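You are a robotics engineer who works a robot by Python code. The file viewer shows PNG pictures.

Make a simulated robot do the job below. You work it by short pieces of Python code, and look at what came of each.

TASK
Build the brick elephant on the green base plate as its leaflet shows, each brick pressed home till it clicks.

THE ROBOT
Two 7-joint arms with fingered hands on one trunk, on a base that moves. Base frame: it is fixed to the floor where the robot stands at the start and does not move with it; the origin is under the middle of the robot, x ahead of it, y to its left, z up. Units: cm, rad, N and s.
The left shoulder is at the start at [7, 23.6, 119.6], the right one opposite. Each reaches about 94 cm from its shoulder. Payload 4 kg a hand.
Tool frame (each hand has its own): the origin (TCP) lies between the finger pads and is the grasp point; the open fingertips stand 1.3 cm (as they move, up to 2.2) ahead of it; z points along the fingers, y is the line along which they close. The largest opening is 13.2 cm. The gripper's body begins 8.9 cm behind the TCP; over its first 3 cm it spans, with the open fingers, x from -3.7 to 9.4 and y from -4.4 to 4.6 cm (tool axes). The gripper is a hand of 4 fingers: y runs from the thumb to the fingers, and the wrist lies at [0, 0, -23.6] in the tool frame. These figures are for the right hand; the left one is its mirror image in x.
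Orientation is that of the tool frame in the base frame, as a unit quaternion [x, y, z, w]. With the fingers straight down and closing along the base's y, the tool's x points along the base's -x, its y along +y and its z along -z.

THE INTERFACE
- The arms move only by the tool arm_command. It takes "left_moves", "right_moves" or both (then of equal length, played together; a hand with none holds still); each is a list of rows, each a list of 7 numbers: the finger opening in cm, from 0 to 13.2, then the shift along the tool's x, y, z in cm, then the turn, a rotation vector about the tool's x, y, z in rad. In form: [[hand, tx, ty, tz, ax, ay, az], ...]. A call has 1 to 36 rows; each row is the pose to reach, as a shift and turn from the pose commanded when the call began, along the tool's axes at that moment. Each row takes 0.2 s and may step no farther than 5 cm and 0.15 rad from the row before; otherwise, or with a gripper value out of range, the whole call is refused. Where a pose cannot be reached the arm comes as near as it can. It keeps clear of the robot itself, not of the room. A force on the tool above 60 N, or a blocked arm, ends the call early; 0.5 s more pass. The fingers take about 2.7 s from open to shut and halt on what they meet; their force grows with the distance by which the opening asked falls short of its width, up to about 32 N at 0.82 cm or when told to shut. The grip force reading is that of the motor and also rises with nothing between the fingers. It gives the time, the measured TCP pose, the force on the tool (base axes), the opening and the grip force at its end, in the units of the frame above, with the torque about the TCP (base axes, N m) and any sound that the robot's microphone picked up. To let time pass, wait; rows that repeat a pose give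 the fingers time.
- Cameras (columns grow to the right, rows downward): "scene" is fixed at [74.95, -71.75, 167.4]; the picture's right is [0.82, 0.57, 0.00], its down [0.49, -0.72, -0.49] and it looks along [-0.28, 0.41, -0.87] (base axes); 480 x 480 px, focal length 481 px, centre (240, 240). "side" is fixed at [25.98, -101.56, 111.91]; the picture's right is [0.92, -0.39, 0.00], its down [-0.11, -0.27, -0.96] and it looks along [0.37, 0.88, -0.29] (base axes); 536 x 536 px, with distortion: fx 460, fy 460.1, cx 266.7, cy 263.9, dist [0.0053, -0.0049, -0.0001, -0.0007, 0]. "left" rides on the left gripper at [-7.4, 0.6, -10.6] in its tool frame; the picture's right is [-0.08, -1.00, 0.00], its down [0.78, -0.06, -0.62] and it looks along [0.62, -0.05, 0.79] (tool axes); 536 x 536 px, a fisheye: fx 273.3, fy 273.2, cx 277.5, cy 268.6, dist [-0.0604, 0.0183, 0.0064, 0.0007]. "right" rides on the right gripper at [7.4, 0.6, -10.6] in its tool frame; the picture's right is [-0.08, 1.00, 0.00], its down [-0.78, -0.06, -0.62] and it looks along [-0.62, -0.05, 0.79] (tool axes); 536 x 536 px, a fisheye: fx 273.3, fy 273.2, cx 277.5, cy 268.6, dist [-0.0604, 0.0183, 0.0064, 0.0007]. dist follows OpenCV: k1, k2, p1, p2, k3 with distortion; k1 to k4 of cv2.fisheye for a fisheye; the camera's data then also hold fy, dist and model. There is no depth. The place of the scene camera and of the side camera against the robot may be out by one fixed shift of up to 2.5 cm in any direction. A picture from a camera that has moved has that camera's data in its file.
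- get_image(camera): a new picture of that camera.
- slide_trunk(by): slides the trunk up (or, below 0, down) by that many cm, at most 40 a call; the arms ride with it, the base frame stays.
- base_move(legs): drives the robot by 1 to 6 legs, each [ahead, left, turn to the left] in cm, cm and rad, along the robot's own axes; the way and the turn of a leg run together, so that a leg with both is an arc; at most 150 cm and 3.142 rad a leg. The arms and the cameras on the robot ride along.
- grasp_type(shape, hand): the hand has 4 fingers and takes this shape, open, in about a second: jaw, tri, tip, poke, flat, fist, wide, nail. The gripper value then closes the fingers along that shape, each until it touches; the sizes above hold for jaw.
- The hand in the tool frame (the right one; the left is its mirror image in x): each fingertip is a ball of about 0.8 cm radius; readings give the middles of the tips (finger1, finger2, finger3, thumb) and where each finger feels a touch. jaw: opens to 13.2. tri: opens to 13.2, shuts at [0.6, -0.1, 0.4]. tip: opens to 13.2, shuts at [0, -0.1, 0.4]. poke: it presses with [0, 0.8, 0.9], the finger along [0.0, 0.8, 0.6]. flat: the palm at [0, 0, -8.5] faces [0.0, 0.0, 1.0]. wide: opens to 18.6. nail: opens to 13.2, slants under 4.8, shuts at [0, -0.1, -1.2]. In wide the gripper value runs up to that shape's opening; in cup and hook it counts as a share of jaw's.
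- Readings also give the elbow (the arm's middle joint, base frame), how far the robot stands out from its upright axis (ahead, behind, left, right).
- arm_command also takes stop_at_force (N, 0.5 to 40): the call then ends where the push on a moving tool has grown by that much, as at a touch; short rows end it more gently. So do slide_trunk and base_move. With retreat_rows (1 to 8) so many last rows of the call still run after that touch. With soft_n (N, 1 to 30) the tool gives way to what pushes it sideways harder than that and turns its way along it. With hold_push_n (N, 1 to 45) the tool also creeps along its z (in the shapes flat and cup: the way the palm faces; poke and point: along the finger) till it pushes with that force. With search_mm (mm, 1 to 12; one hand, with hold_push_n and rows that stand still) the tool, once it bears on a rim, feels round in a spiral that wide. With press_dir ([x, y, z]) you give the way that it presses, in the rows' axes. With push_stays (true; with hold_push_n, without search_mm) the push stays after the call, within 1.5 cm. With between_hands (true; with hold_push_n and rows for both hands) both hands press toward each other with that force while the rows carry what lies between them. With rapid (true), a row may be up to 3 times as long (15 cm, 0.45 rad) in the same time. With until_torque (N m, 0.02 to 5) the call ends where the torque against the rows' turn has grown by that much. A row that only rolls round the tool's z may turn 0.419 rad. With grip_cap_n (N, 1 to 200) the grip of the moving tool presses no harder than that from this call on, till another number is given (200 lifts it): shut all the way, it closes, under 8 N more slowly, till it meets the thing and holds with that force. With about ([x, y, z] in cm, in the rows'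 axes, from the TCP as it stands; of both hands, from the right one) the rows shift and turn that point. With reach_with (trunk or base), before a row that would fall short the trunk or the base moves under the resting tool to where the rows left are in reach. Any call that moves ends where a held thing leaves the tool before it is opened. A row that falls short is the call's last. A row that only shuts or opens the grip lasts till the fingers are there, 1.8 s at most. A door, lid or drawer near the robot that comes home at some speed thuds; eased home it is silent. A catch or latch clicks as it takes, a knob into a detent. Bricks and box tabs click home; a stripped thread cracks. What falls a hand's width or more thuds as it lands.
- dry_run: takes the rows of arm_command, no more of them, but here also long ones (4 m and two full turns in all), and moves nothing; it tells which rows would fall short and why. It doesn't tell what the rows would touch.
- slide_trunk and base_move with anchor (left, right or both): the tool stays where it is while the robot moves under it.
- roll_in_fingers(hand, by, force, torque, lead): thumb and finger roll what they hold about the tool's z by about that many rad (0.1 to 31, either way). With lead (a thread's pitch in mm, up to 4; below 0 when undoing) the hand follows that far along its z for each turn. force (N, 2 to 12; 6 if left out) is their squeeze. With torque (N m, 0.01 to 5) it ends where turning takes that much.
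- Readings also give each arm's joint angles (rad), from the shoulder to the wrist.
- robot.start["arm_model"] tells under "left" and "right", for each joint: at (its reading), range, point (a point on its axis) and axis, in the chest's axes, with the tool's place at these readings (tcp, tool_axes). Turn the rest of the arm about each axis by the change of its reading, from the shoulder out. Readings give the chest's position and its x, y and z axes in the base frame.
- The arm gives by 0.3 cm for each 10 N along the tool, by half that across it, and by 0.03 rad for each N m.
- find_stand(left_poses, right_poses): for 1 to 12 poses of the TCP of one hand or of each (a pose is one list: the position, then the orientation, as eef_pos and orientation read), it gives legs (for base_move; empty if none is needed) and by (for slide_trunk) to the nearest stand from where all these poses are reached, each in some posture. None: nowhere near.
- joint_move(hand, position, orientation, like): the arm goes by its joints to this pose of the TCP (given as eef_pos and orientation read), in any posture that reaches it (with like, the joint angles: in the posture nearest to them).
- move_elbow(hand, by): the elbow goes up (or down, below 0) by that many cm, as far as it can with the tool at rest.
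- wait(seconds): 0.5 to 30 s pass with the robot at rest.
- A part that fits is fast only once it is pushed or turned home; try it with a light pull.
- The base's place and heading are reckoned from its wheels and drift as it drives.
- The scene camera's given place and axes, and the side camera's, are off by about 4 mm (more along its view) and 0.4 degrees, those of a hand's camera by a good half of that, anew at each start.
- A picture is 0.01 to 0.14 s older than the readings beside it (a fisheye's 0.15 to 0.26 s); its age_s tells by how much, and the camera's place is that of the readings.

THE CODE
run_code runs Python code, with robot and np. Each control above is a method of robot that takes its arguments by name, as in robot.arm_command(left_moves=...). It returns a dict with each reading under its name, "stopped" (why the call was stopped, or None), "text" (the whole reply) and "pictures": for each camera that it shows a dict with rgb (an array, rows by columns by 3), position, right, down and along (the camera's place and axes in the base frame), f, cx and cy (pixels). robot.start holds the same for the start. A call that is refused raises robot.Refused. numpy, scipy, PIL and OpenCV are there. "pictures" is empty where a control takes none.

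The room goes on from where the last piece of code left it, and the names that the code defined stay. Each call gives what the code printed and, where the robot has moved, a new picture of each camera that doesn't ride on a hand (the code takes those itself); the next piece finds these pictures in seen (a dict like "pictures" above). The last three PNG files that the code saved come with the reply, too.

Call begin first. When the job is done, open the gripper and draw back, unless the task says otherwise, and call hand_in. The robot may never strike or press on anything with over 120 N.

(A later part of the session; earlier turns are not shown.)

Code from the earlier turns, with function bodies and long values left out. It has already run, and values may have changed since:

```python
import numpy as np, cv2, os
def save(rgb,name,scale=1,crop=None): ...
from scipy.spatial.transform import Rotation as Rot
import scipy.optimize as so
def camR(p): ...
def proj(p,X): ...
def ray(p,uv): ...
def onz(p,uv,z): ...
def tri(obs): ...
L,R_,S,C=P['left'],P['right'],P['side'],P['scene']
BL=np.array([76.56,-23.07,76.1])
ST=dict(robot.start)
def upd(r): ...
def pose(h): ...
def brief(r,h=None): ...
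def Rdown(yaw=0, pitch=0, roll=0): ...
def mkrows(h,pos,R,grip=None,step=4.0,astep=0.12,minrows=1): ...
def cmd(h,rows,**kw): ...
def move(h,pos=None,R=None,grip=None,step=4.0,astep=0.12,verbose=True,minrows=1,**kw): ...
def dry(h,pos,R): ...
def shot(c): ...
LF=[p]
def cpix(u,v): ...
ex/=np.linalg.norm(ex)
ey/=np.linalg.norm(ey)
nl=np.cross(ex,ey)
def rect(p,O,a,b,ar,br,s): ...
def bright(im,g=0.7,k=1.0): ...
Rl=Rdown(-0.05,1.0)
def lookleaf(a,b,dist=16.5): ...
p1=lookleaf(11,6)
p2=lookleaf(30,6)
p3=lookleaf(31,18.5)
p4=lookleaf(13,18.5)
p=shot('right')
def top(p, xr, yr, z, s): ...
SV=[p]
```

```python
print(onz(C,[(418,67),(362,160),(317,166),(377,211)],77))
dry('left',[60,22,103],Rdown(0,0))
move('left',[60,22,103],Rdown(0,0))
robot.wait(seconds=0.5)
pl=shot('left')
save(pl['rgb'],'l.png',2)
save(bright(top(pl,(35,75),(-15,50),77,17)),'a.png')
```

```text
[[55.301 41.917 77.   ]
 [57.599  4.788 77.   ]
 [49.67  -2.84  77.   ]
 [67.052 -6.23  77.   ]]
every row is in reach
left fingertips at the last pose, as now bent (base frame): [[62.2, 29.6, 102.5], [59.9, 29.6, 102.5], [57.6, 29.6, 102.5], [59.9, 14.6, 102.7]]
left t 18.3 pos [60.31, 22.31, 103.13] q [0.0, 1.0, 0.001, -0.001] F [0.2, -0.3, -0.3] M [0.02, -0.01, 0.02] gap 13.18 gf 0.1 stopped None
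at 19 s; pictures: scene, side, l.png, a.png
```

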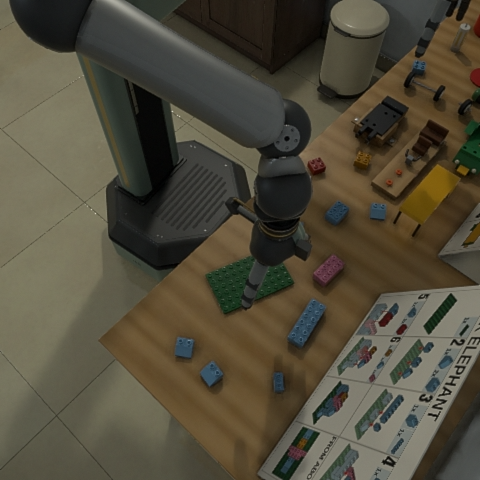

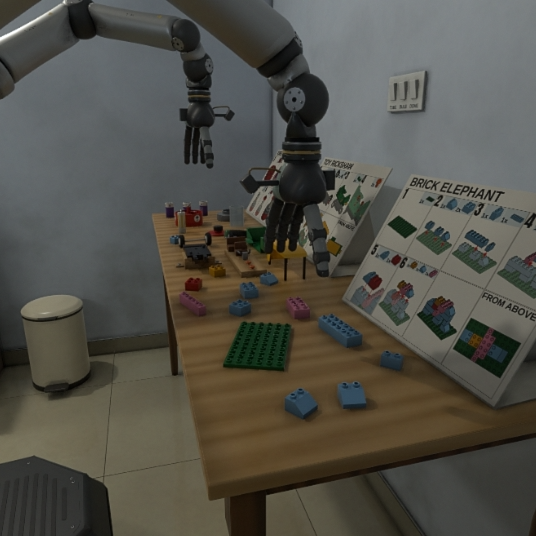

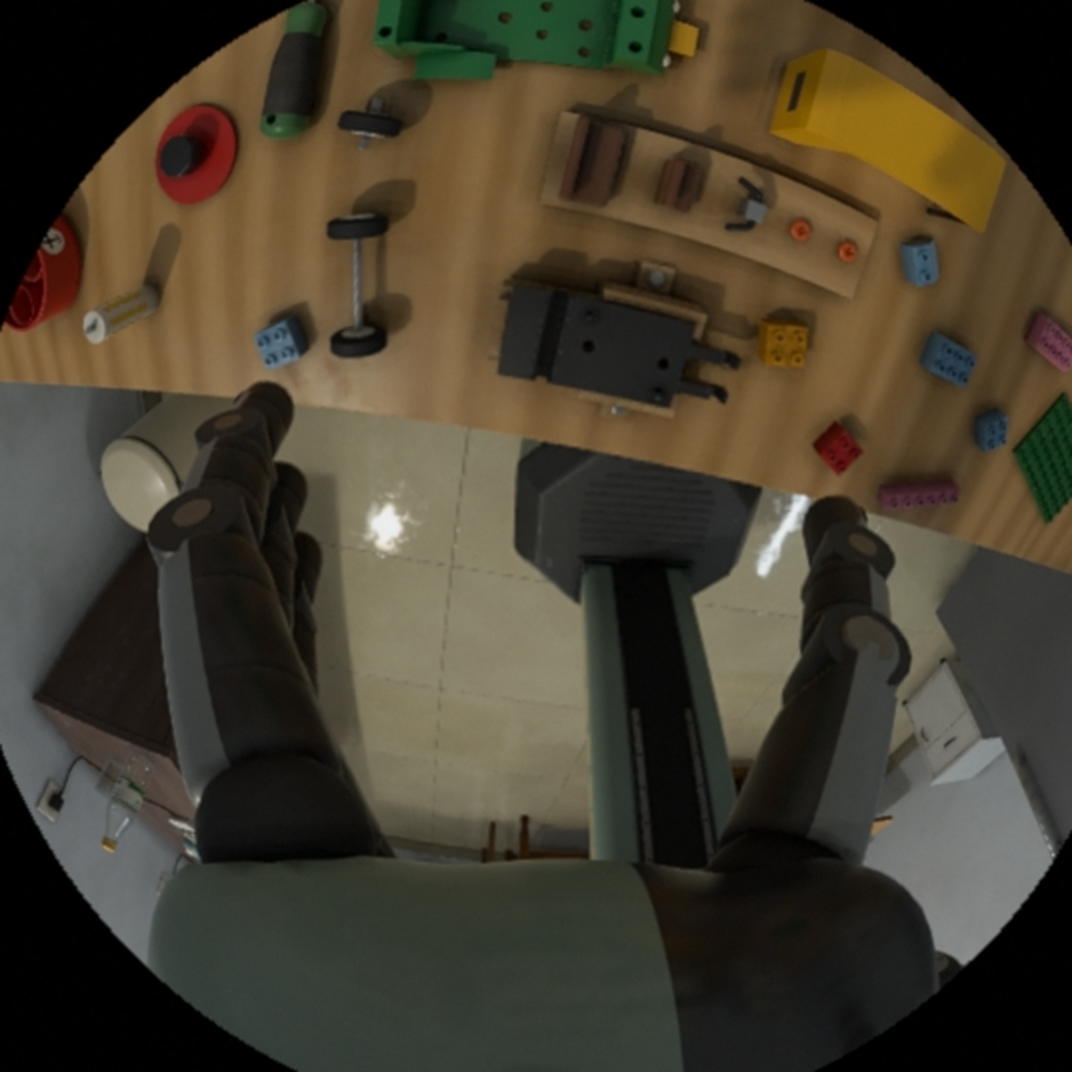

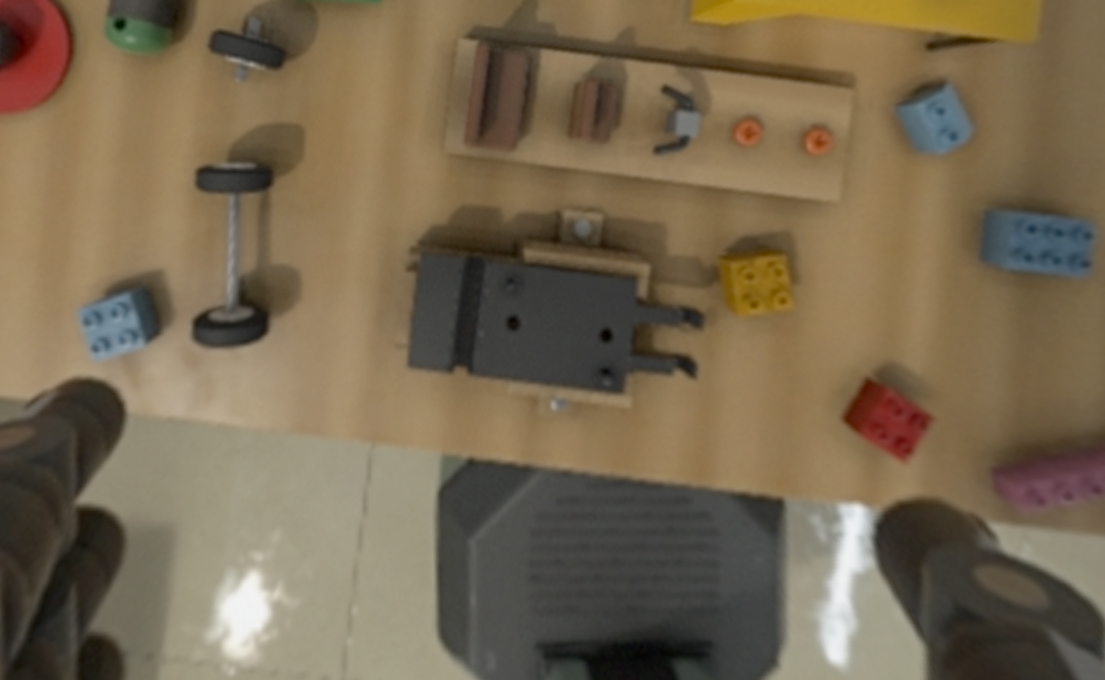

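```python
r=upd(robot.grasp_type(shape='tip',hand='right')); print(r['right_fingertips'])
def snap(h):
    robot.wait(seconds=0.5)
    p=shot(h); p['tcp']=pose(h)[0].copy(); p['q']=np.array(ST[h+'_orientation']); p['hand']=h
    return p
CAL=[]
move('right',[56,-35,86],Rdown(0,0),grip=8)
print(ST['right_fingertips'])
CAL.append(snap('right'))
save(np.rot90(CAL[-1]['rgb'],2),'r.png',2)
save(bright(top(CAL[-1],(42,65),(-47,-23),76.3,45)),'a.png')
```

```text
[[2.26, 9.9, -0.91], [-0.13, 7.4, 0.41], [-2.32, 9.85, -0.99], [-0.07, -7.6, 0.48]]
right t 21.4 pos [56.18, -35.16, 86.04] q [0.0, 1.0, 0.001, 0.0] F [-0.2, -0.3, -0.2] M [0.0, 0.0, -0.01] gap 7.88 gf 0.0 stopped None
[[2.26, 9.9, -0.91], [-0.01, 4.51, 0.5], [-2.32, 9.85, -0.99], [-0.07, -5.19, 0.37]]
at 22 s; pictures: scene, side, r.png, a.png
```

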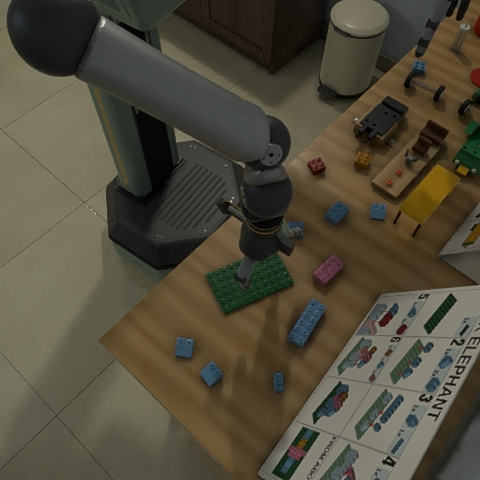

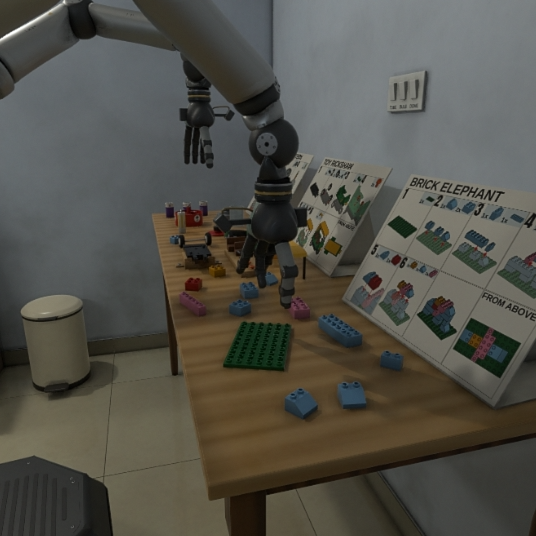

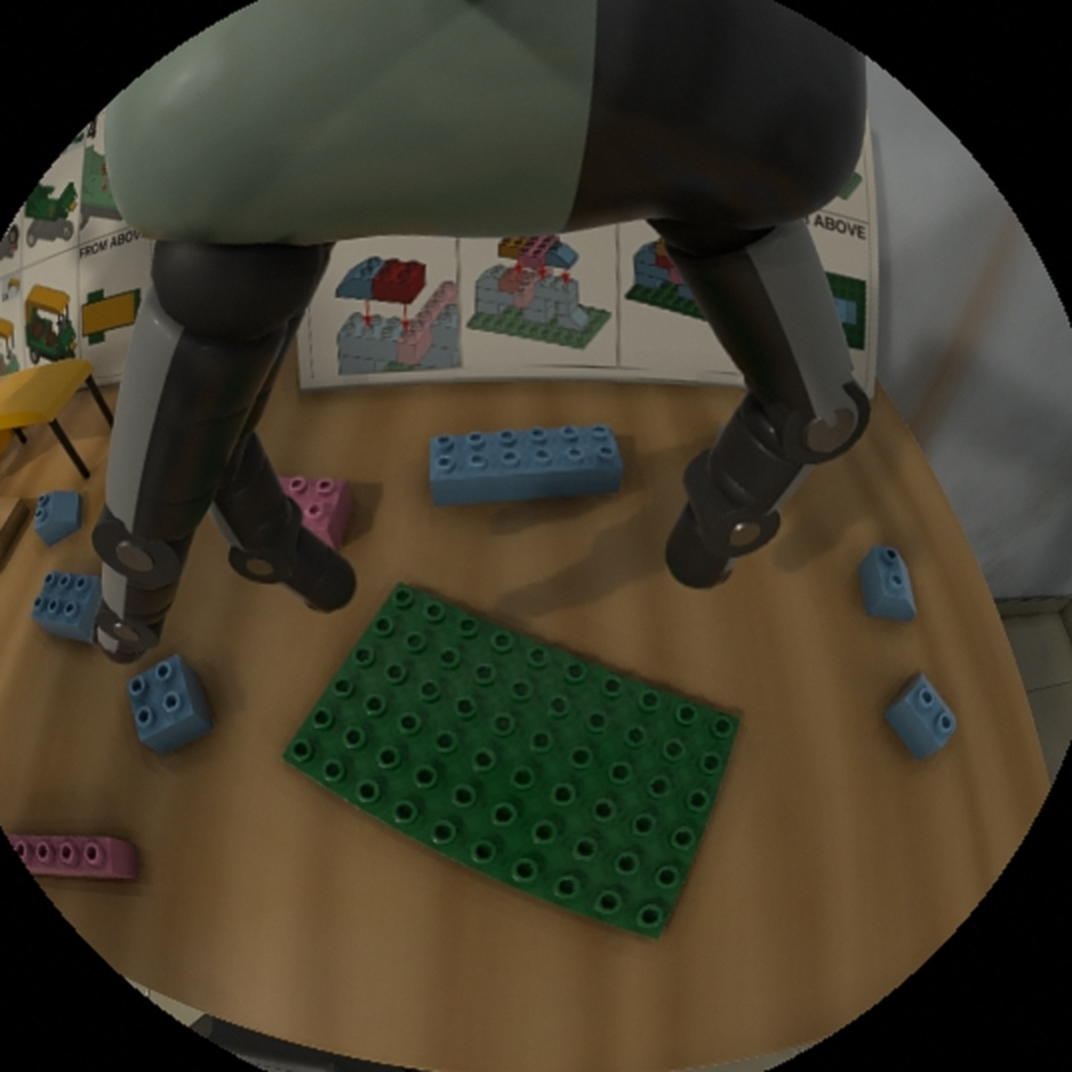

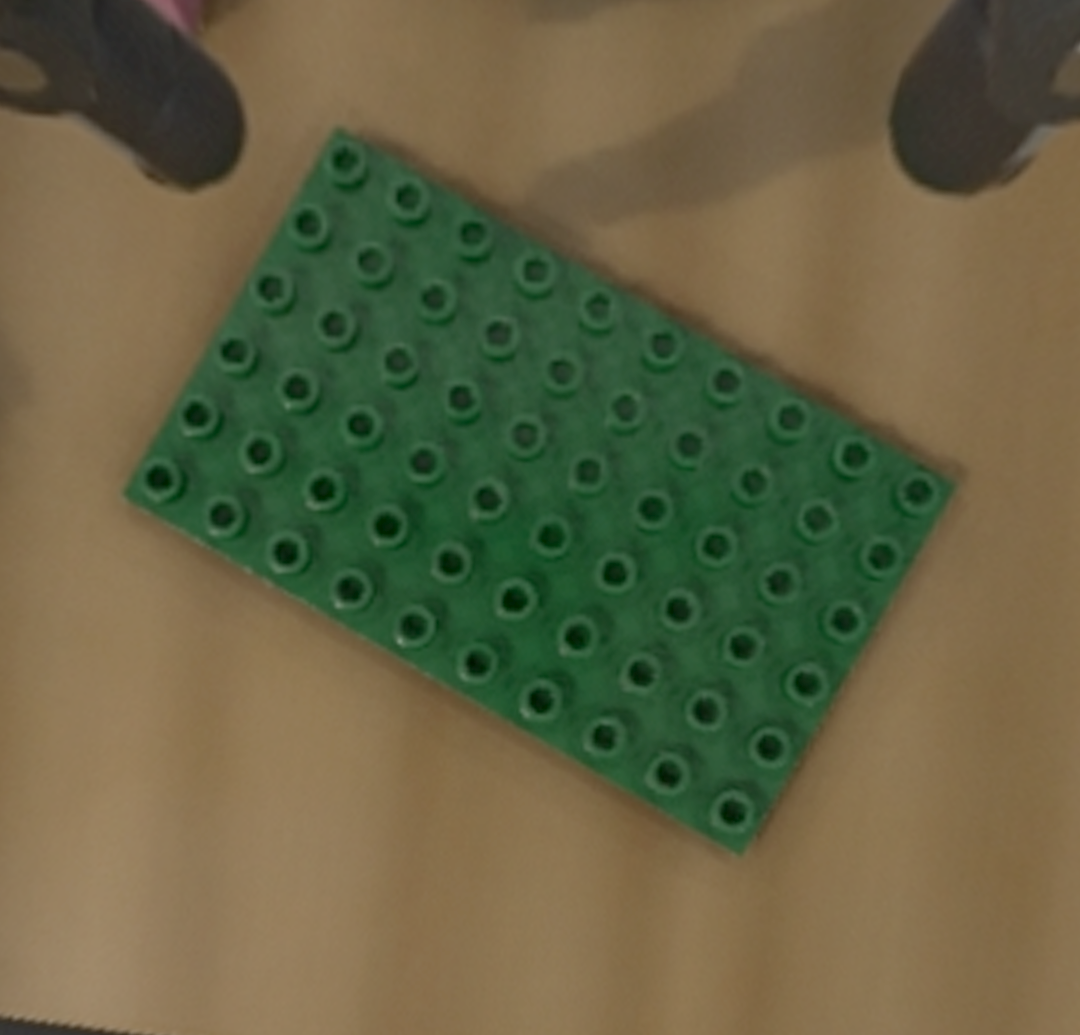

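```python
PC=np.array([53.2,-35.0,76.3])
def over(h,c,yaw,z,back=2.5,pitch=0,**kw):
    # TCP so that point c lies 'back' cm from the TCP toward the camera side
    R=Rdown(yaw,pitch); s=1 if h=='right' else -1
    xa=Rdown(yaw).apply([s,0,0])
    pos=np.array([c[0],c[1],z])-xa*back
    return move(h,pos,R,**kw)
for yaw,z,back,pitch in [(-0.52,84,3,0),(-1.2,88,5,0),(0.3,94,5,0),(1.05,84,1,0),(1.05,90,7,0),(1.9,86,4,0),(1.05,86,0,0.3),(1.05,86,5,-0.25)]:
    over('right',PC,yaw,z,back,pitch)
    CAL.append(snap('right')); print(ST['right_joint angles'])
ims=[cv2.resize(np.ascontiguousarray(p['rgb']),(400,400),interpolation=cv2.INTER_AREA) for p in CAL]
save(np.vstack([np.hstack(ims[i*3:i*3+3]) for i in range(3)]),'a.png')
```

```text
right t 23.3 pos [55.73, -36.81, 83.89] q [0.26, 0.966, -0.002, -0.003] F [0.5, 0.2, 1.2] M [-0.02, -0.01, -0.03] gap 7.99 gf 0.0 stopped None
[-1.084, 2.405, 0.609, 1.616, -0.942, 0.326, 1.337]
right t 25.5 pos [55.19, -39.76, 87.97] q [0.564, 0.826, 0.001, 0.001] F [-0.2, 0.6, 0.0] M [-0.01, 0.02, 0.0] gap 7.99 gf 0.0 stopped None
[-1.028, 2.293, 0.695, 1.621, -1.1, 0.321, 1.895]
right t 29.1 pos [57.69, -33.32, 94.06] q [-0.15, 0.989, 0.0, 0.003] F [0.6, -0.3, -0.8] M [-0.02, 0.0, 0.0] gap 7.99 gf 0.1 stopped None
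[-0.881, 2.517, 0.586, 1.62, -1.004, 0.511, 0.569]
right t 31.4 pos [53.92, -34.22, 83.98] q [-0.502, 0.865, 0.0, -0.003] F [-0.1, -0.9, 0.6] M [0.01, 0.02, -0.01] gap 7.99 gf 0.1 stopped None
[-1.002, 2.473, 0.49, 1.733, -0.82, 0.328, -0.105]
right t 33.0 pos [56.44, -28.62, 90.03] q [-0.502, 0.865, 0.001, 0.003] F [0.5, 0.8, -0.3] M [-0.03, -0.03, 0.01] gap 7.99 gf 0.0 stopped None
[-0.97, 2.543, 0.651, 1.702, -0.96, 0.41, -0.047]
right t 35.6 pos [51.95, -31.53, 86.02] q [0.814, -0.581, 0.003, 0.001] F [0.2, 0.3, 0.4] M [0.03, -0.02, 0.0] gap 7.99 gf 0.1 stopped None
[-0.949, 2.464, 0.531, 1.852, -0.862, 0.288, -0.871]
right t 38.7 pos [53.01, -35.03, 85.98] q [-0.493, 0.857, 0.076, 0.129] F [0.1, 0.2, -0.7] M [0.0, 0.02, 0.01] gap 7.99 gf 0.0 stopped None
[-0.909, 2.122, 0.524, 1.836, -0.752, 0.295, -0.279]
right t 41.3 pos [55.21, -31.57, 85.96] q [-0.5, 0.862, -0.041, -0.069] F [0.9, -1.2, 0.5] M [0.01, 0.03, 0.0] gap 7.99 gf 0.0 stopped None
[-1.15, 2.557, 0.78, 1.604, -1.178, 0.307, -0.127]
at 42 s; pictures: scene, side, a.png
```

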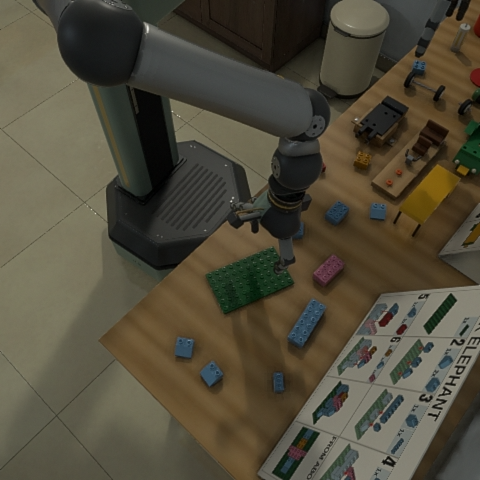

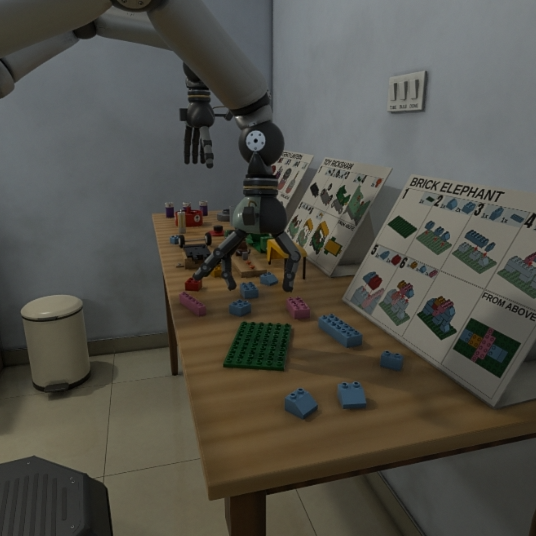

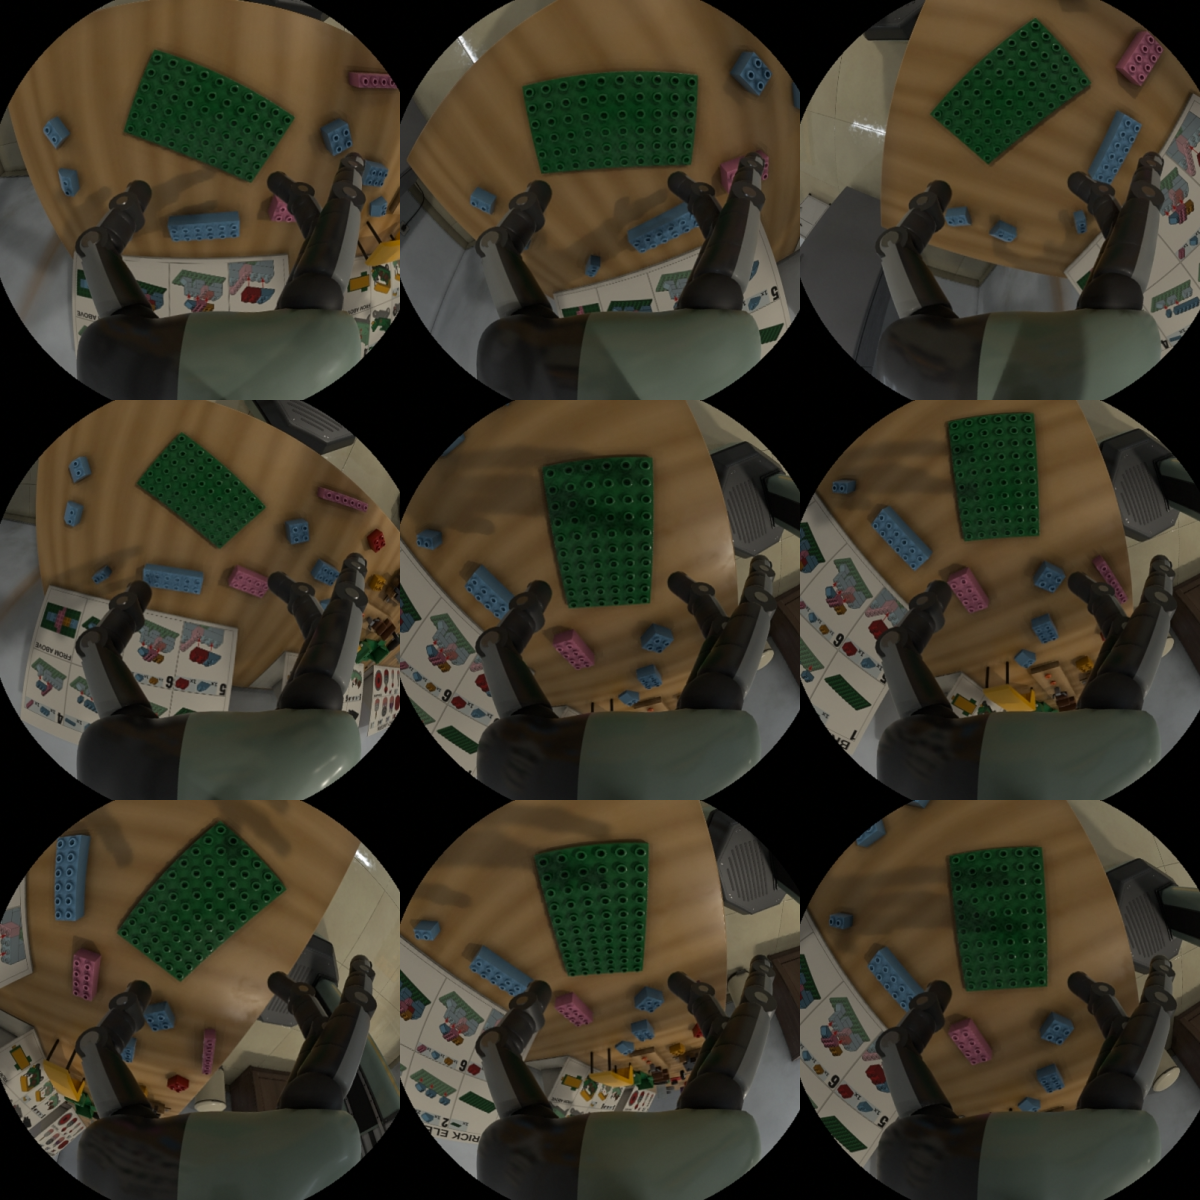

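```python
import scipy.ndimage as ndi
def sample(p,X,img=None):
    sh=X.shape[:-1]; uv=proj(p,X.reshape(-1,3)).reshape(*sh,2).astype(np.float32)
    if img is None: img=np.ascontiguousarray(p['rgb']).astype(np.float32)
    return cv2.remap(img,uv[...,0],uv[...,1],cv2.INTER_CUBIC)
SS=40
gg=np.arange(-20,21)/SS; rr=np.hypot(*np.meshgrid(gg,gg))
T_in=1/(1+np.exp((rr-0.26)/0.03)); T_ring=np.exp(-((rr-0.39)/0.07)**2)
TPL=(T_ring/T_ring.sum()-T_in/T_in.sum()).astype(np.float32)
def chan(p,kind):
    a=np.asarray(p['rgb']).astype(np.float32)
    if kind=='green': return a[...,1]-0.7*a[...,0]
    if kind=='blue': return a[...,2]
    if kind in('red','pink','yellow'): return a[...,0]
    return a.mean(2)
def findstud(p,X,img,rad=0.5,a=(1,0,0),b=(0,1,0)):
    n=int(rad*SS)+20; g=np.arange(-n,n+1)/SS; U,V=np.meshgrid(g,g)
    a=np.asarray(a,float); b=np.asarray(b,float)
    pt=sample(p,np.asarray(X)+U[...,None]*a+V[...,None]*b,img)
    sc=cv2.matchTemplate(pt,TPL,cv2.TM_CCORR)
    iy,ix=np.unravel_index(sc.argmax(),sc.shape)
    if min(iy,ix)==0 or max(iy,ix)==sc.shape[0]-1: return None,0
    dx=0.5*(sc[iy,ix-1]-sc[iy,ix+1])/(sc[iy,ix-1]-2*sc[iy,ix]+sc[iy,ix+1]); dy=0.5*(sc[iy-1,ix]-sc[iy+1,ix])/(sc[iy-1,ix]-2*sc[iy,ix]+sc[iy+1,ix])
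    m=(sc.shape[0]-1)/2
    Xf=np.asarray(X)+(ix+dx-m)/SS*a+(iy+dy-m)/SS*b
    ring=(pt[iy:iy+41,ix:ix+41]*T_ring).sum()/T_ring.sum()
    return proj(p,Xf)[0],sc[iy,ix]/max(ring,1)
IJ=np.array([(i,j) for i in range(10) for j in range(6)],float)
def plateX(pl,ij,dz=0,pitch=1.6):
    x,y,z,th=pl[:4]; ij=np.atleast_2d(np.asarray(ij,float))
    u=(ij[:,0]-4.5)*pitch; v=(ij[:,1]-2.5)*pitch
    return np.stack([x+u*np.cos(th)-v*np.sin(th),y+u*np.sin(th)+v*np.cos(th),np.full(len(u),z+dz)],1)
c4=np.array([[346,161],[917,492],[733,811],[161,480]])/45.
cw=np.stack([65-c4[:,1],-23-c4[:,0]],1); print(cw, np.linalg.norm(cw[0]-cw[1])/9,np.linalg.norm(cw[1]-cw[2])/5)
d=cw[0]-cw[1]; PL=np.array([*cw.mean(0),76.5,np.arctan2(d[1],d[0])]); print(PL)
OBS=[]
for p in CAL:
    img=chan(p,'green'); o=[]
    for ij,X in zip(IJ,plateX(PL,IJ)):
        uv,s=findstud(p,X,img,0.7)
        if uv is not None and s>0.2: o.append((*ij,*uv,s))
    o=np.array(o); OBS.append(o)
    f=lambda v:(proj(p,plateX(v,o[:,:2]))-o[:,2:4]).ravel()
    s=so.least_squares(f,PL,loss='soft_l1',f_scale=0.3)
    print(len(o),s.x,np.sqrt(np.mean(s.fun**2)),np.median(abs(s.fun)),o[:,4].mean())
```

```text
[[ 61.422 -30.689]
 [ 54.067 -43.378]
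 [ 46.978 -39.289]
 [ 54.333 -26.578]] 1.629633370740188 1.6367205995488827
[ 54.2   -34.983  76.5     1.045]
60 [ 54.082 -34.932  76.787   1.045] 0.13121493649002836 0.061495762662673314 0.407125783931983
60 [ 54.194 -34.86   76.803   1.046] 0.11173125179644477 0.06998689198053398 0.43028865680306283
60 [ 54.021 -35.091  76.828   1.045] 0.0918485340440529 0.06806864252574485 0.4365250967030885
59 [ 54.157 -34.788  76.809   1.044] 0.08646462869764036 0.06206534834842614 0.3542115575695994
60 [ 54.001 -34.648  76.89    1.046] 0.1489108663154088 0.10154281086940387 0.4622697669144925
60 [ 53.948 -34.609  76.787   1.043] 0.10525707203329653 0.057054295812861255 0.4339496158862468
59 [ 53.741 -34.541  76.901   1.045] 0.09283308698117672 0.06332023967212308 0.4807673256333857
38 [ 54.064 -34.564  76.937   1.043] 2.0343283378363215 0.1084131637590815 0.5063259981204965
60 [ 54.    -34.647  76.84    1.045] 0.1249625513379575 0.06177630956707958 0.4416689950997974
at 42 s; pictures: none, as the robot has not moved
```

```python
def mount(ps):
    ts=[];Rs=[]
    for p in ps:
        R=Rot.from_quat(p['q']); ts.append(R.inv().apply(p['position']-p['tcp'])); Rs.append(R.inv()*Rot.from_matrix(camR(p)))
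    return np.array(ts),Rot.concatenate(Rs)
ts,Rs=mount(CAL); print(ts, Rs.as_rotvec())
MNT={'right':(ts.mean(0),Rs.mean())}
def toolpose(p):
    t,Rm=MNT[p['hand']]; Rt=Rot.from_matrix(camR(p))*Rm.inv(); return np.asarray(p['position'])-Rt.apply(t),Rt
def corr(p,d):
    # d: shift and rotation of the camera in the tool's axes
    t,Rm=MNT[p['hand']]; pt,Rt=toolpose(p)
    M=(Rt*Rot.from_rotvec(d[3:6])*Rm).as_matrix()
    q=dict(p); q['position']=pt+Rt.apply(t+d[:3]); q['right'],q['down'],q['along']=M.T; q['Rt']=Rt; q['pt']=pt
    return q
def res(v,free_pitch=True):
    out=[]
    for p,o in zip(CAL,OBS):
        X=plateX(v[:4],o[:,:2],0,v[10] if free_pitch else 1.6)
        out.append((proj(corr(p,v[4:10]),X)-o[:,2:4]).ravel())
    return np.concatenate(out)
for fp in (True,False):
    s=so.least_squares(res,np.r_[PL,np.zeros(6),1.6],loss='soft_l1',f_scale=0.3,args=(fp,))
    print(s.x,np.median(abs(s.fun)))
HE={'right':s.x[4:10].copy()}; PL=s.x[:4].copy()
for p,o in zip(CAL,OBS):
    q=corr(p,HE['right'])
    f=lambda v:(proj(q,plateX(v,o[:,:2]))-o[:,2:4]).ravel()
    s1=so.least_squares(f,PL,loss='soft_l1',f_scale=0.3); print(s1.x-PL,np.median(abs(s1.fun)))
```

```text
[[  7.39    0.551 -10.489]
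 [  7.427   0.761 -10.489]
 [  7.565   0.604 -10.502]
 [  7.199   0.58  -10.533]
 [  7.293   0.504 -10.631]
 [  7.387   0.531 -10.497]
 [  7.272   0.575 -10.497]
 [  7.25    0.523 -10.558]
 [  7.171   0.621 -10.701]] [[-0.501 -0.547  1.583]
 [-0.508 -0.545  1.578]
 [-0.506 -0.547  1.58 ]
 [-0.506 -0.545  1.584]
 [-0.509 -0.543  1.582]
 [-0.504 -0.544  1.584]
 [-0.508 -0.549  1.586]
 [-0.504 -0.543  1.58 ]
 [-0.504 -0.544  1.585]]
[ 53.878 -34.826  77.099   1.069   0.297  -0.37   -0.32   -0.012  -0.     -0.025   1.605] 0.20696041980517066
[ 53.877 -34.829  77.103   1.068   0.261  -0.366  -0.278  -0.012   0.001  -0.025   1.6  ] 0.20200253908389243
[-0.068 -0.093 -0.033 -0.001] 0.06063000408320818
[ 0.064  0.096 -0.019  0.   ] 0.07786750334553005
[ 0.009 -0.008 -0.004  0.   ] 0.06995954347054578
[ 0.013  0.012 -0.026  0.   ] 0.05773814433939606
[-0.021 -0.031  0.049  0.001] 0.1145260523251892
[-0.004 -0.026 -0.057 -0.   ] 0.061526910355738096
[-0.028  0.063  0.044  0.   ] 0.08381132395493296
[ 0.03  -0.005  0.003  0.001] 0.09508784632797074
[ 0.007  0.008  0.034 -0.001] 0.0765689475735769
at 42 s; pictures: none, as the robot has not moved
```

```python
def snap(h,w=0.5):
    upd(robot.wait(seconds=w))
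    p=shot(h); p['tcp']=pose(h)[0].copy(); p['q']=np.array(ST[h+'_orientation']); p['hand']=h
    return p
CAL2=[]
tgt=np.array([54,-34,84.]); Rt=Rdown(1.045)
move('right',tgt,Rt)
for k in range(3):
    p=snap('right'); print(p['tcp'],p['q'],Rot.from_quat(p['q']).inv().apply(p['position']-p['tcp']),ST['chest position'],ST['robot x, y, heading'])
CAL2.append(p)
for k in range(2):
    move('right',tgt,Rt)
    p=snap('right'); print(p['tcp'],p['q'],Rot.from_quat(p['q']).inv().apply(p['position']-p['tcp']),ST['chest position'],ST['robot x, y, heading'])
    CAL2.append(p)
for dd in [(0.2,0,0),(0,0.2,0),(-0.2,0,0),(0,-0.2,0),(0,0,-2),(0,0,2)]:
    p0=pose('right')[0]
    move('right',p0+dd,pose('right')[1],verbose=False)
    p=snap('right'); print(dd,p['tcp']-p0,p['q']); CAL2.append(p)
def fitplate(p,PL,ijs=IJ,rad=0.6,fixz=False,thr=0.2):
    img=chan(p,'green'); o=[]
    for ij,X in zip(ijs,plateX(PL,ijs)):
        uv,s=findstud(p,X,img,rad)
        if uv is not None and s>thr: o.append((*ij,*uv,s))
    o=np.array(o)
    def full(v): return np.array([v[0],v[1],PL[2] if fixz else v[2],v[3]])
    f=lambda v:(proj(p,plateX(full(v),o[:,:2]))-o[:,2:4]).ravel()
    s=so.least_squares(f,PL,loss='cauchy',f_scale=0.4)
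    return full(s.x),o,np.median(abs(s.fun))
for p in CAL2:
    v,o,e=fitplate(corr(p,HE['right']),PL); print(v-PL,len(o),e)
```

```text
right t 42.7 pos [54.1, -33.9, 84.14] q [-0.499, 0.867, 0.003, 0.0] F [-0.2, 0.3, 0.3] M [0.02, 0.03, 0.0] gap 7.99 gf 0.1 stopped None
[ 54.08 -33.93  84.1 ] [-0.499  0.867  0.003  0.   ] [  7.301   0.652 -10.439] [0.32, -0.03, 119.7] [-0.15, -0.22, -0.009]
[ 54.1  -33.91  84.11] [-0.499  0.867  0.003  0.   ] [  7.31    0.647 -10.439] [0.34, -0.01, 119.7] [-0.15, -0.22, -0.009]
[ 54.1  -33.91  84.1 ] [-0.499  0.867  0.003  0.   ] [  7.296   0.643 -10.449] [0.34, -0.01, 119.7] [-0.15, -0.22, -0.009]
right t 44.9 pos [53.93, -34.05, 84.03] q [-0.499, 0.867, -0.001, 0.0] F [0.5, -1.0, 0.1] M [0.05, -0.03, 0.03] gap 7.99 gf 0.0 stopped None
[ 53.94 -34.05  84.04] [-0.499  0.867 -0.001  0.   ] [  7.156   0.595 -10.524] [0.34, -0.01, 119.7] [-0.15, -0.22, -0.009]
right t 45.8 pos [54.12, -33.91, 83.92] q [-0.499, 0.867, -0.001, 0.0] F [-0.2, -0.1, -0.1] M [0.01, 0.03, -0.03] gap 7.99 gf 0.1 stopped None
[ 54.12 -33.9   83.91] [-0.499  0.867 -0.001  0.   ] [  7.403   0.602 -10.474] [0.45, -0.14, 119.81] [-0.15, -0.22, -0.009]
(0.2, 0, 0) [0.03 0.06 0.03] [-0.499  0.867 -0.001  0.   ]
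(0, 0.2, 0) [ 0.21  0.22 -0.06] [-0.499  0.867 -0.001  0.   ]
(-0.2, 0, 0) [-0.34 -0.06 -0.17] [-0.499  0.867 -0.001  0.   ]
(0, -0.2, 0) [ 0.05 -0.26  0.13] [-0.499  0.867 -0.001  0.   ]
(0, 0, -2) [ 0.05  0.   -1.73] [-0.499  0.867 -0.001  0.   ]
(0, 0, 2) [-0.06  0.11  1.95] [-0.499  0.867 -0.001  0.   ]
[-0.061 -0.025 -0.117  0.   ] 60 0.07655441270608776
[0.013 0.016 0.071 0.001] 60 0.10914091462664999
[-0.035 -0.1   -0.107 -0.001] 60 0.09560277962535224
[0.025 0.005 0.008 0.002] 60 0.10045848337966845
[-0.057 -0.02   0.056  0.   ] 60 0.09258760708284797
[-0.104 -0.018 -0.063  0.001] 60 0.10894305351926903
[0.017 0.087 0.006 0.   ] 60 0.10109423860251354
[ 0.042  0.043 -0.038  0.001] 60 0.13024477643477894
[-0.076 -0.07  -0.038  0.001] 60 0.08343794132493088
at 54 s; pictures: scene, side
```

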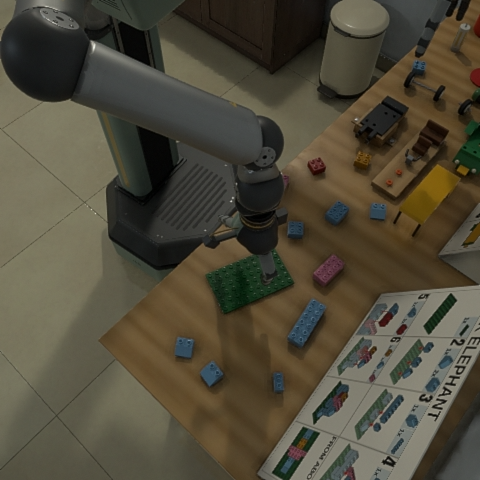

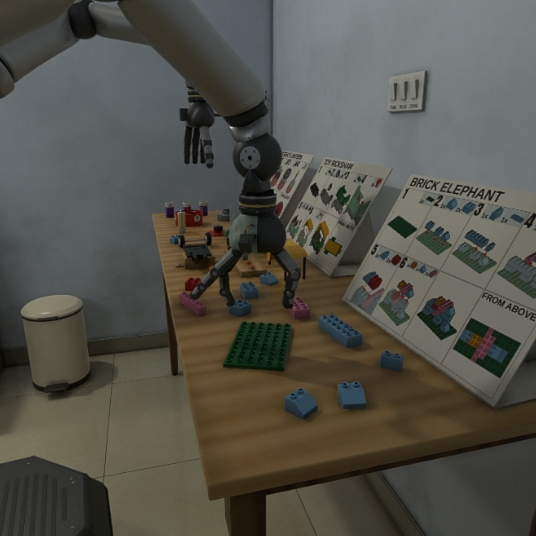

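```python
prev=None
for p in CAL2:
    q=corr(p,HE['right']); v,o,e=fitplate(q,PL)
    c=q['position']-(v-PL)[:3]
    print(c, None if prev is None else c-prev); prev=c
print(robot.wait(seconds=0.5)['text'])
```

```text
[ 50.157 -40.336  94.923] None
[ 49.992 -40.344  94.778] [-0.165 -0.009 -0.145]
[ 50.09  -40.289  94.777] [ 0.099  0.055 -0.002]
[ 50.26  -40.133  94.762] [ 0.17   0.156 -0.014]
[ 50.341 -39.979  94.753] [ 0.081  0.154 -0.009]
[ 50.139 -40.03   94.712] [-0.202 -0.051 -0.041]
[ 50.128 -40.275  94.703] [-0.011 -0.245 -0.009]
[ 50.163 -40.322  92.928] [ 0.035 -0.047 -1.776]
[ 50.091 -40.248  94.908] [-0.072  0.074  1.98 ]
time: 54.0
left_eef_pos: [60.25, 22.28, 103.14]
left_orientation: [0.0, 1.0, 0.001, -0.001]
left_contact_force: [0.0, 0.2, -0.6]
left_mean force: [-0.02, 0.68, 0.32]
left_moment: [0.03, 0.0, 0.01]
left_finger_gap: 13.18
left_gripper_force: 0.1
left_shape: jaw
left_fingertips: [[-2.29, 7.41, 0.48], [0.04, 7.33, 0.52], [2.31, 7.37, 0.54], [-0.08, -7.52, 0.39]]
left_joint angles: [2.25, 0.426, -2.293, 1.464, -1.243, 0.644, -2.222]
left_elbow: [33.86, 35.74, 138.7]
right_eef_pos: [54.06, -33.83, 84.05]
right_orientation: [-0.499, 0.867, -0.001, 0.0]
right_contact_force: [0.7, 0.5, -0.3]
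right_mean force: [-0.03, -0.25, 0.42]
right_moment: [0.01, 0.03, -0.03]
right_finger_gap: 7.99
right_gripper_force: 0.0
right_shape: tip
right_fingertips: [[2.42, 10.31, -1.23], [0.03, 4.84, 0.55], [-2.26, 10.22, -1.19], [0.06, -4.91, 0.35]]
right_joint angles: [-1.098, 2.382, 0.684, 1.714, -0.986, 0.255, -0.164]
right_elbow: [31.47, -45.82, 129.68]
trunk travel left (down, up): [-67.5, 26.5]
robot x, y, heading: [-0.15, -0.22, -0.009]
stands out: [70.3, 28.8, 44.1, 54.6]
chest position: [0.45, -0.13, 119.76]
chest axes: [[1.0, 0.0, -0.004], [0.0, 1.0, 0.0005], [0.004, -0.0005, 1.0]]
at 54 s; pictures: scene, side
```

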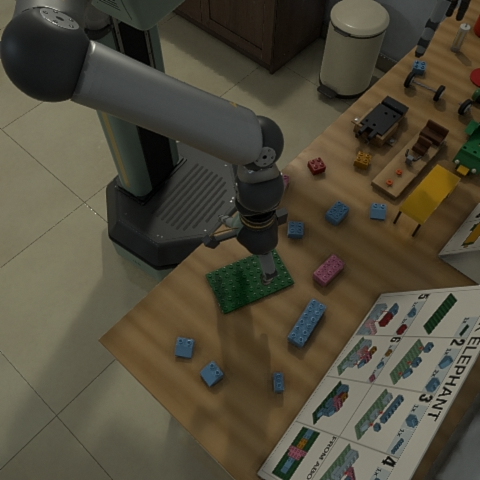

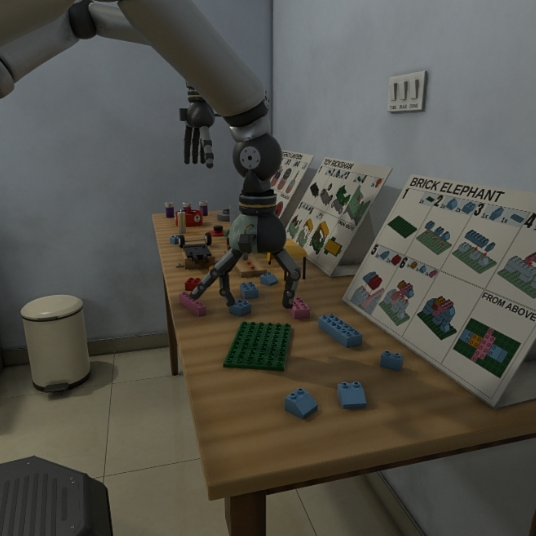

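```python
SV[0]['hand']='right'
ALL=CAL+CAL2+[SV[0]]
ts,Rs=mount(CAL+CAL2); MNT['right']=(ts.mean(0),Rs.mean()); print(MNT['right'][0],MNT['right'][1].as_matrix().T)
OB=[fitplate(corr(p,HE['right']),PL)[1] for p in ALL]
N=len(ALL)
def res(v):
    out=[]
    for k,(p,o) in enumerate(zip(ALL,OB)):
        q=corr(p,v[4:10]); e=v[10+6*k:16+6*k]
        q['position']=q['position']+e[:3]; M=Rot.from_rotvec(e[3:]).as_matrix()@camR(q); q['right'],q['down'],q['along']=M.T
        r=(proj(q,plateX(v[:4],o[:,:2]))-o[:,2:4]).ravel()
        out.append(np.clip(r,-0.6,0.6)/0.2); out.append(e[:3]/0.07); out.append(e[3:]/0.002)
    out.append(v[4:7]/0.25); out.append(v[7:10]/0.004)
    return np.concatenate(out)
x0=np.r_[PL,HE['right'],np.zeros(6*N)]
s=so.least_squares(res,x0,x_scale=np.r_[[.1,.1,.1,.003],np.tile([.1,.1,.1,.003,.003,.003],N+1)],max_nfev=30)
print(s.x[:10]); print(s.x[10:].reshape(-1,6)*[1,1,1,1000,1000,1000])
cov=np.linalg.inv(s.jac.T@s.jac); print(np.sqrt(np.diag(cov))[:10])
HE['right']=s.x[4:10].copy(); PL=s.x[:4].copy()
def toolcam(h):
    # the camera in the tool frame
    t,Rm=MNT[h]; d=HE[h]; M=(Rot.from_rotvec(d[3:6])*Rm).as_matrix()
    return dict(position=t+d[:3],right=M[:,0],down=M[:,1],along=M[:,2],f=273.3,fy=273.2,cx=277.5,cy=268.6,dist=np.array([-0.0604,0.0183,0.0064,0.0007]),model='fisheye')
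def canvas(p,sc=3,crop=(0,0,536,536),g=0.7):
    im=bright(np.asarray(p['rgb'])[crop[1]:crop[3],crop[0]:crop[2]],g)
    im=cv2.resize(im,None,fx=sc,fy=sc,interpolation=cv2.INTER_CUBIC)
    tf=lambda uv:((np.asarray(uv)-crop[:2]+0.5)*sc-0.5)
    return im,tf
def poly(im,pts,col,closed=True):
    cv2.polylines(im,[np.round(np.asarray(pts)*16).astype(np.int32)],closed,col,1,cv2.LINE_AA,4)
def ball(cam,c,r):
    c=np.asarray(c,float); d=c-cam['position']; d/=np.linalg.norm(d); a=np.cross(d,[0.3,0.2,1]); a/=np.linalg.norm(a); b=np.cross(d,a)
    t=np.linspace(0,2*np.pi,40)[:,None]; return proj(cam,c+r*(np.cos(t)*a+np.sin(t)*b))
im,tf=canvas(CAL2[-1],3,(110,160,510,340),0.55)
for c in ST['right_fingertips']: poly(im,tf(ball(toolcam('right'),c,0.8)),(255,0,0))
save(im,'a.png')
```

```text
[  7.29    0.59  -10.544] [[-0.079  0.997 -0.   ]
 [-0.785 -0.062 -0.616]
 [-0.614 -0.048  0.788]]
[ 53.917 -34.823  76.991   1.044   0.332  -0.147  -0.12   -0.006  -0.004   0.001]
[[-0.     0.     0.     0.     0.     0.   ]
 [-0.016 -0.047  0.042 -0.101  0.87  -0.927]
 [-0.     0.036  0.032  0.783 -0.165 -0.092]
 [-0.007  0.01   0.051  0.089  0.941  0.364]
 [-0.022  0.072 -0.069  0.262 -1.114 -0.884]
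 [ 0.06  -0.011  0.082 -0.1   -0.641  1.16 ]
 [ 0.046 -0.058 -0.04  -0.015 -0.875 -0.31 ]
 [-0.007 -0.022 -0.006  1.382  1.52   0.504]
 [ 0.007  0.013 -0.03   0.749  0.476  0.323]
 [-0.    -0.005  0.058 -0.276 -0.198  0.417]
 [-0.024  0.009 -0.091  1.069  0.155 -0.4  ]
 [-0.022  0.044  0.047  0.034  0.461  1.145]
 [-0.014  0.009 -0.019  1.385  1.356 -1.168]
 [ 0.043  0.037 -0.071  0.884 -0.563 -0.126]
 [ 0.019 -0.035 -0.007 -0.258 -0.546 -0.677]
 [-0.025 -0.061 -0.019  0.689  0.105  0.008]
 [-0.053 -0.003  0.029  0.137 -0.648 -0.657]
 [ 0.013  0.04  -0.01  -0.216 -0.065 -0.047]
 [ 0.003 -0.028  0.022 -1.155  1.188  1.704]]
[0.031 0.031 0.164 0.003 0.031 0.035 0.163 0.001 0.001 0.003]
at 54 s; pictures: a.png
```

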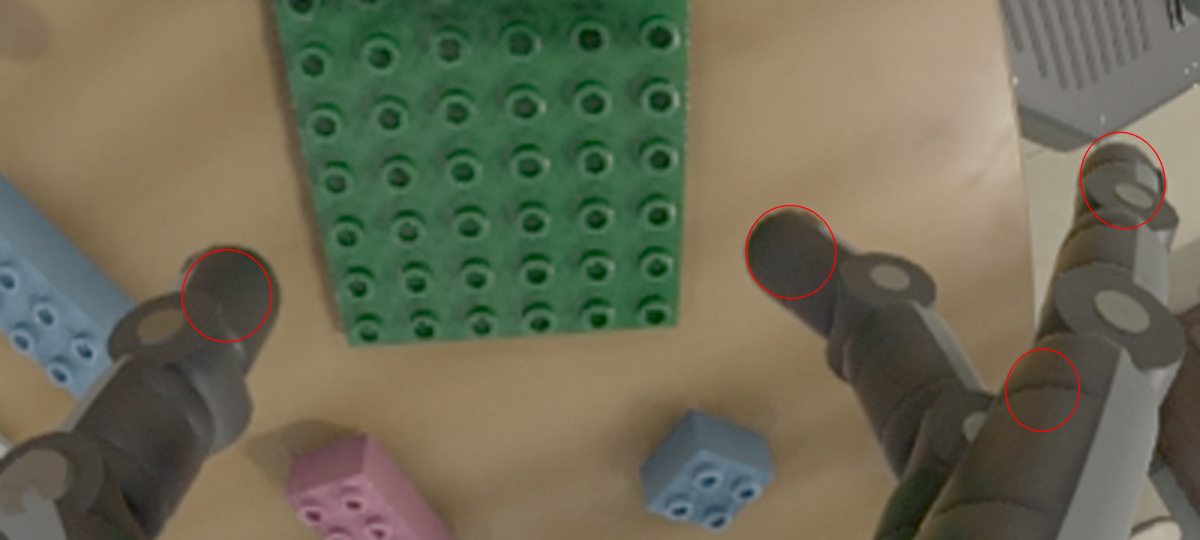

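```python
H=1.92; SH=0.45
def bstuds(b):
    nx,ny=b['n']
    if b.get('slope'): return np.array([[-0.8,-0.8,H+SH],[-0.8,0.8,H+SH]])
    return np.array([[(i-(nx-1)/2)*1.6,(j-(ny-1)/2)*1.6,H+SH] for i in range(nx) for j in range(ny)])
def bedges(b):
    nx,ny=b['n']; a=nx*0.8-0.01; c=ny*0.8-0.01
    prof=[(-a,0),(a,0),(a,0.5),(0,H),(-a,H)] if b.get('slope') else [(-a,0),(a,0),(a,H),(-a,H)]
    E=[]
    for k,(x,z) in enumerate(prof):
        x2,z2=prof[(k+1)%len(prof)]
        E+= [((x,-c,z),(x,c,z)),((x,-c,z),(x2,-c,z2)),((x,c,z),(x2,c,z2))]
    return np.array(E,float)
def bT(v):
    return np.array(v[:3],float),Rot.from_euler('z',v[3])
def drawb(im,tf,cam,b,t,R,col=(255,0,0)):
    for e in bedges(b):
        pts=e[0]+(e[1]-e[0])*np.linspace(0,1,8)[:,None]
        poly(im,tf(proj(cam,t+R.apply(pts))),col,False)
    a=np.linspace(0,2*np.pi,24)
    for s in bstuds(b):
        poly(im,tf(proj(cam,t+R.apply(s+0.47*np.stack([np.cos(a),np.sin(a),0*a],1)))),col)
def C_(p): return corr(p,HE[p['hand']])
BR={
 'b22a':dict(n=(2,2),col='blue'),'b22b':dict(n=(2,2),col='blue'),
 's1':dict(n=(2,2),col='blue',slope=1),'s2':dict(n=(2,2),col='blue',slope=1),'s3':dict(n=(2,2),col='blue',slope=1),
 'b26':dict(n=(6,2),col='blue'),'b12':dict(n=(1,2),col='blue'),'b23':dict(n=(3,2),col='blue'),
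 'p16':dict(n=(1,6),col='pink'),'p24':dict(n=(2,4),col='pink'),'red':dict(n=(2,2),col='red'),'yel':dict(n=(2,2),col='yellow')}
def grid(im,xr,yr,s,st=5):
    im=im.copy()
    for x in np.arange(np.ceil(xr[0]/st)*st,xr[1],st):
        v=int((xr[1]-x)*s); cv2.line(im,(0,v),(12,v),(255,255,255),1); cv2.putText(im,'%g'%x,(14,v+4),0,0.45,(255,255,255),1)
    for y in np.arange(np.ceil(yr[0]/st)*st,yr[1],st):
        u=int((yr[1]-y)*s); cv2.line(im,(u,0),(u,12),(255,255,255),1); cv2.putText(im,'%g'%y,(u-10,26),0,0.45,(255,255,255),1)
    return im
def topv(p,xr,yr,z,s,name='a.png',st=5):
    save(grid(bright(top(C_(p),xr,yr,z,s)),xr,yr,s,st),name)
topv(SV[0],(40,75),(-62,-2),78.5,20)
topv(CAL[3],(40,75),(-60,0),78.5,20,'b.png')
```

```text
at 54 s; pictures: a.png, b.png
```

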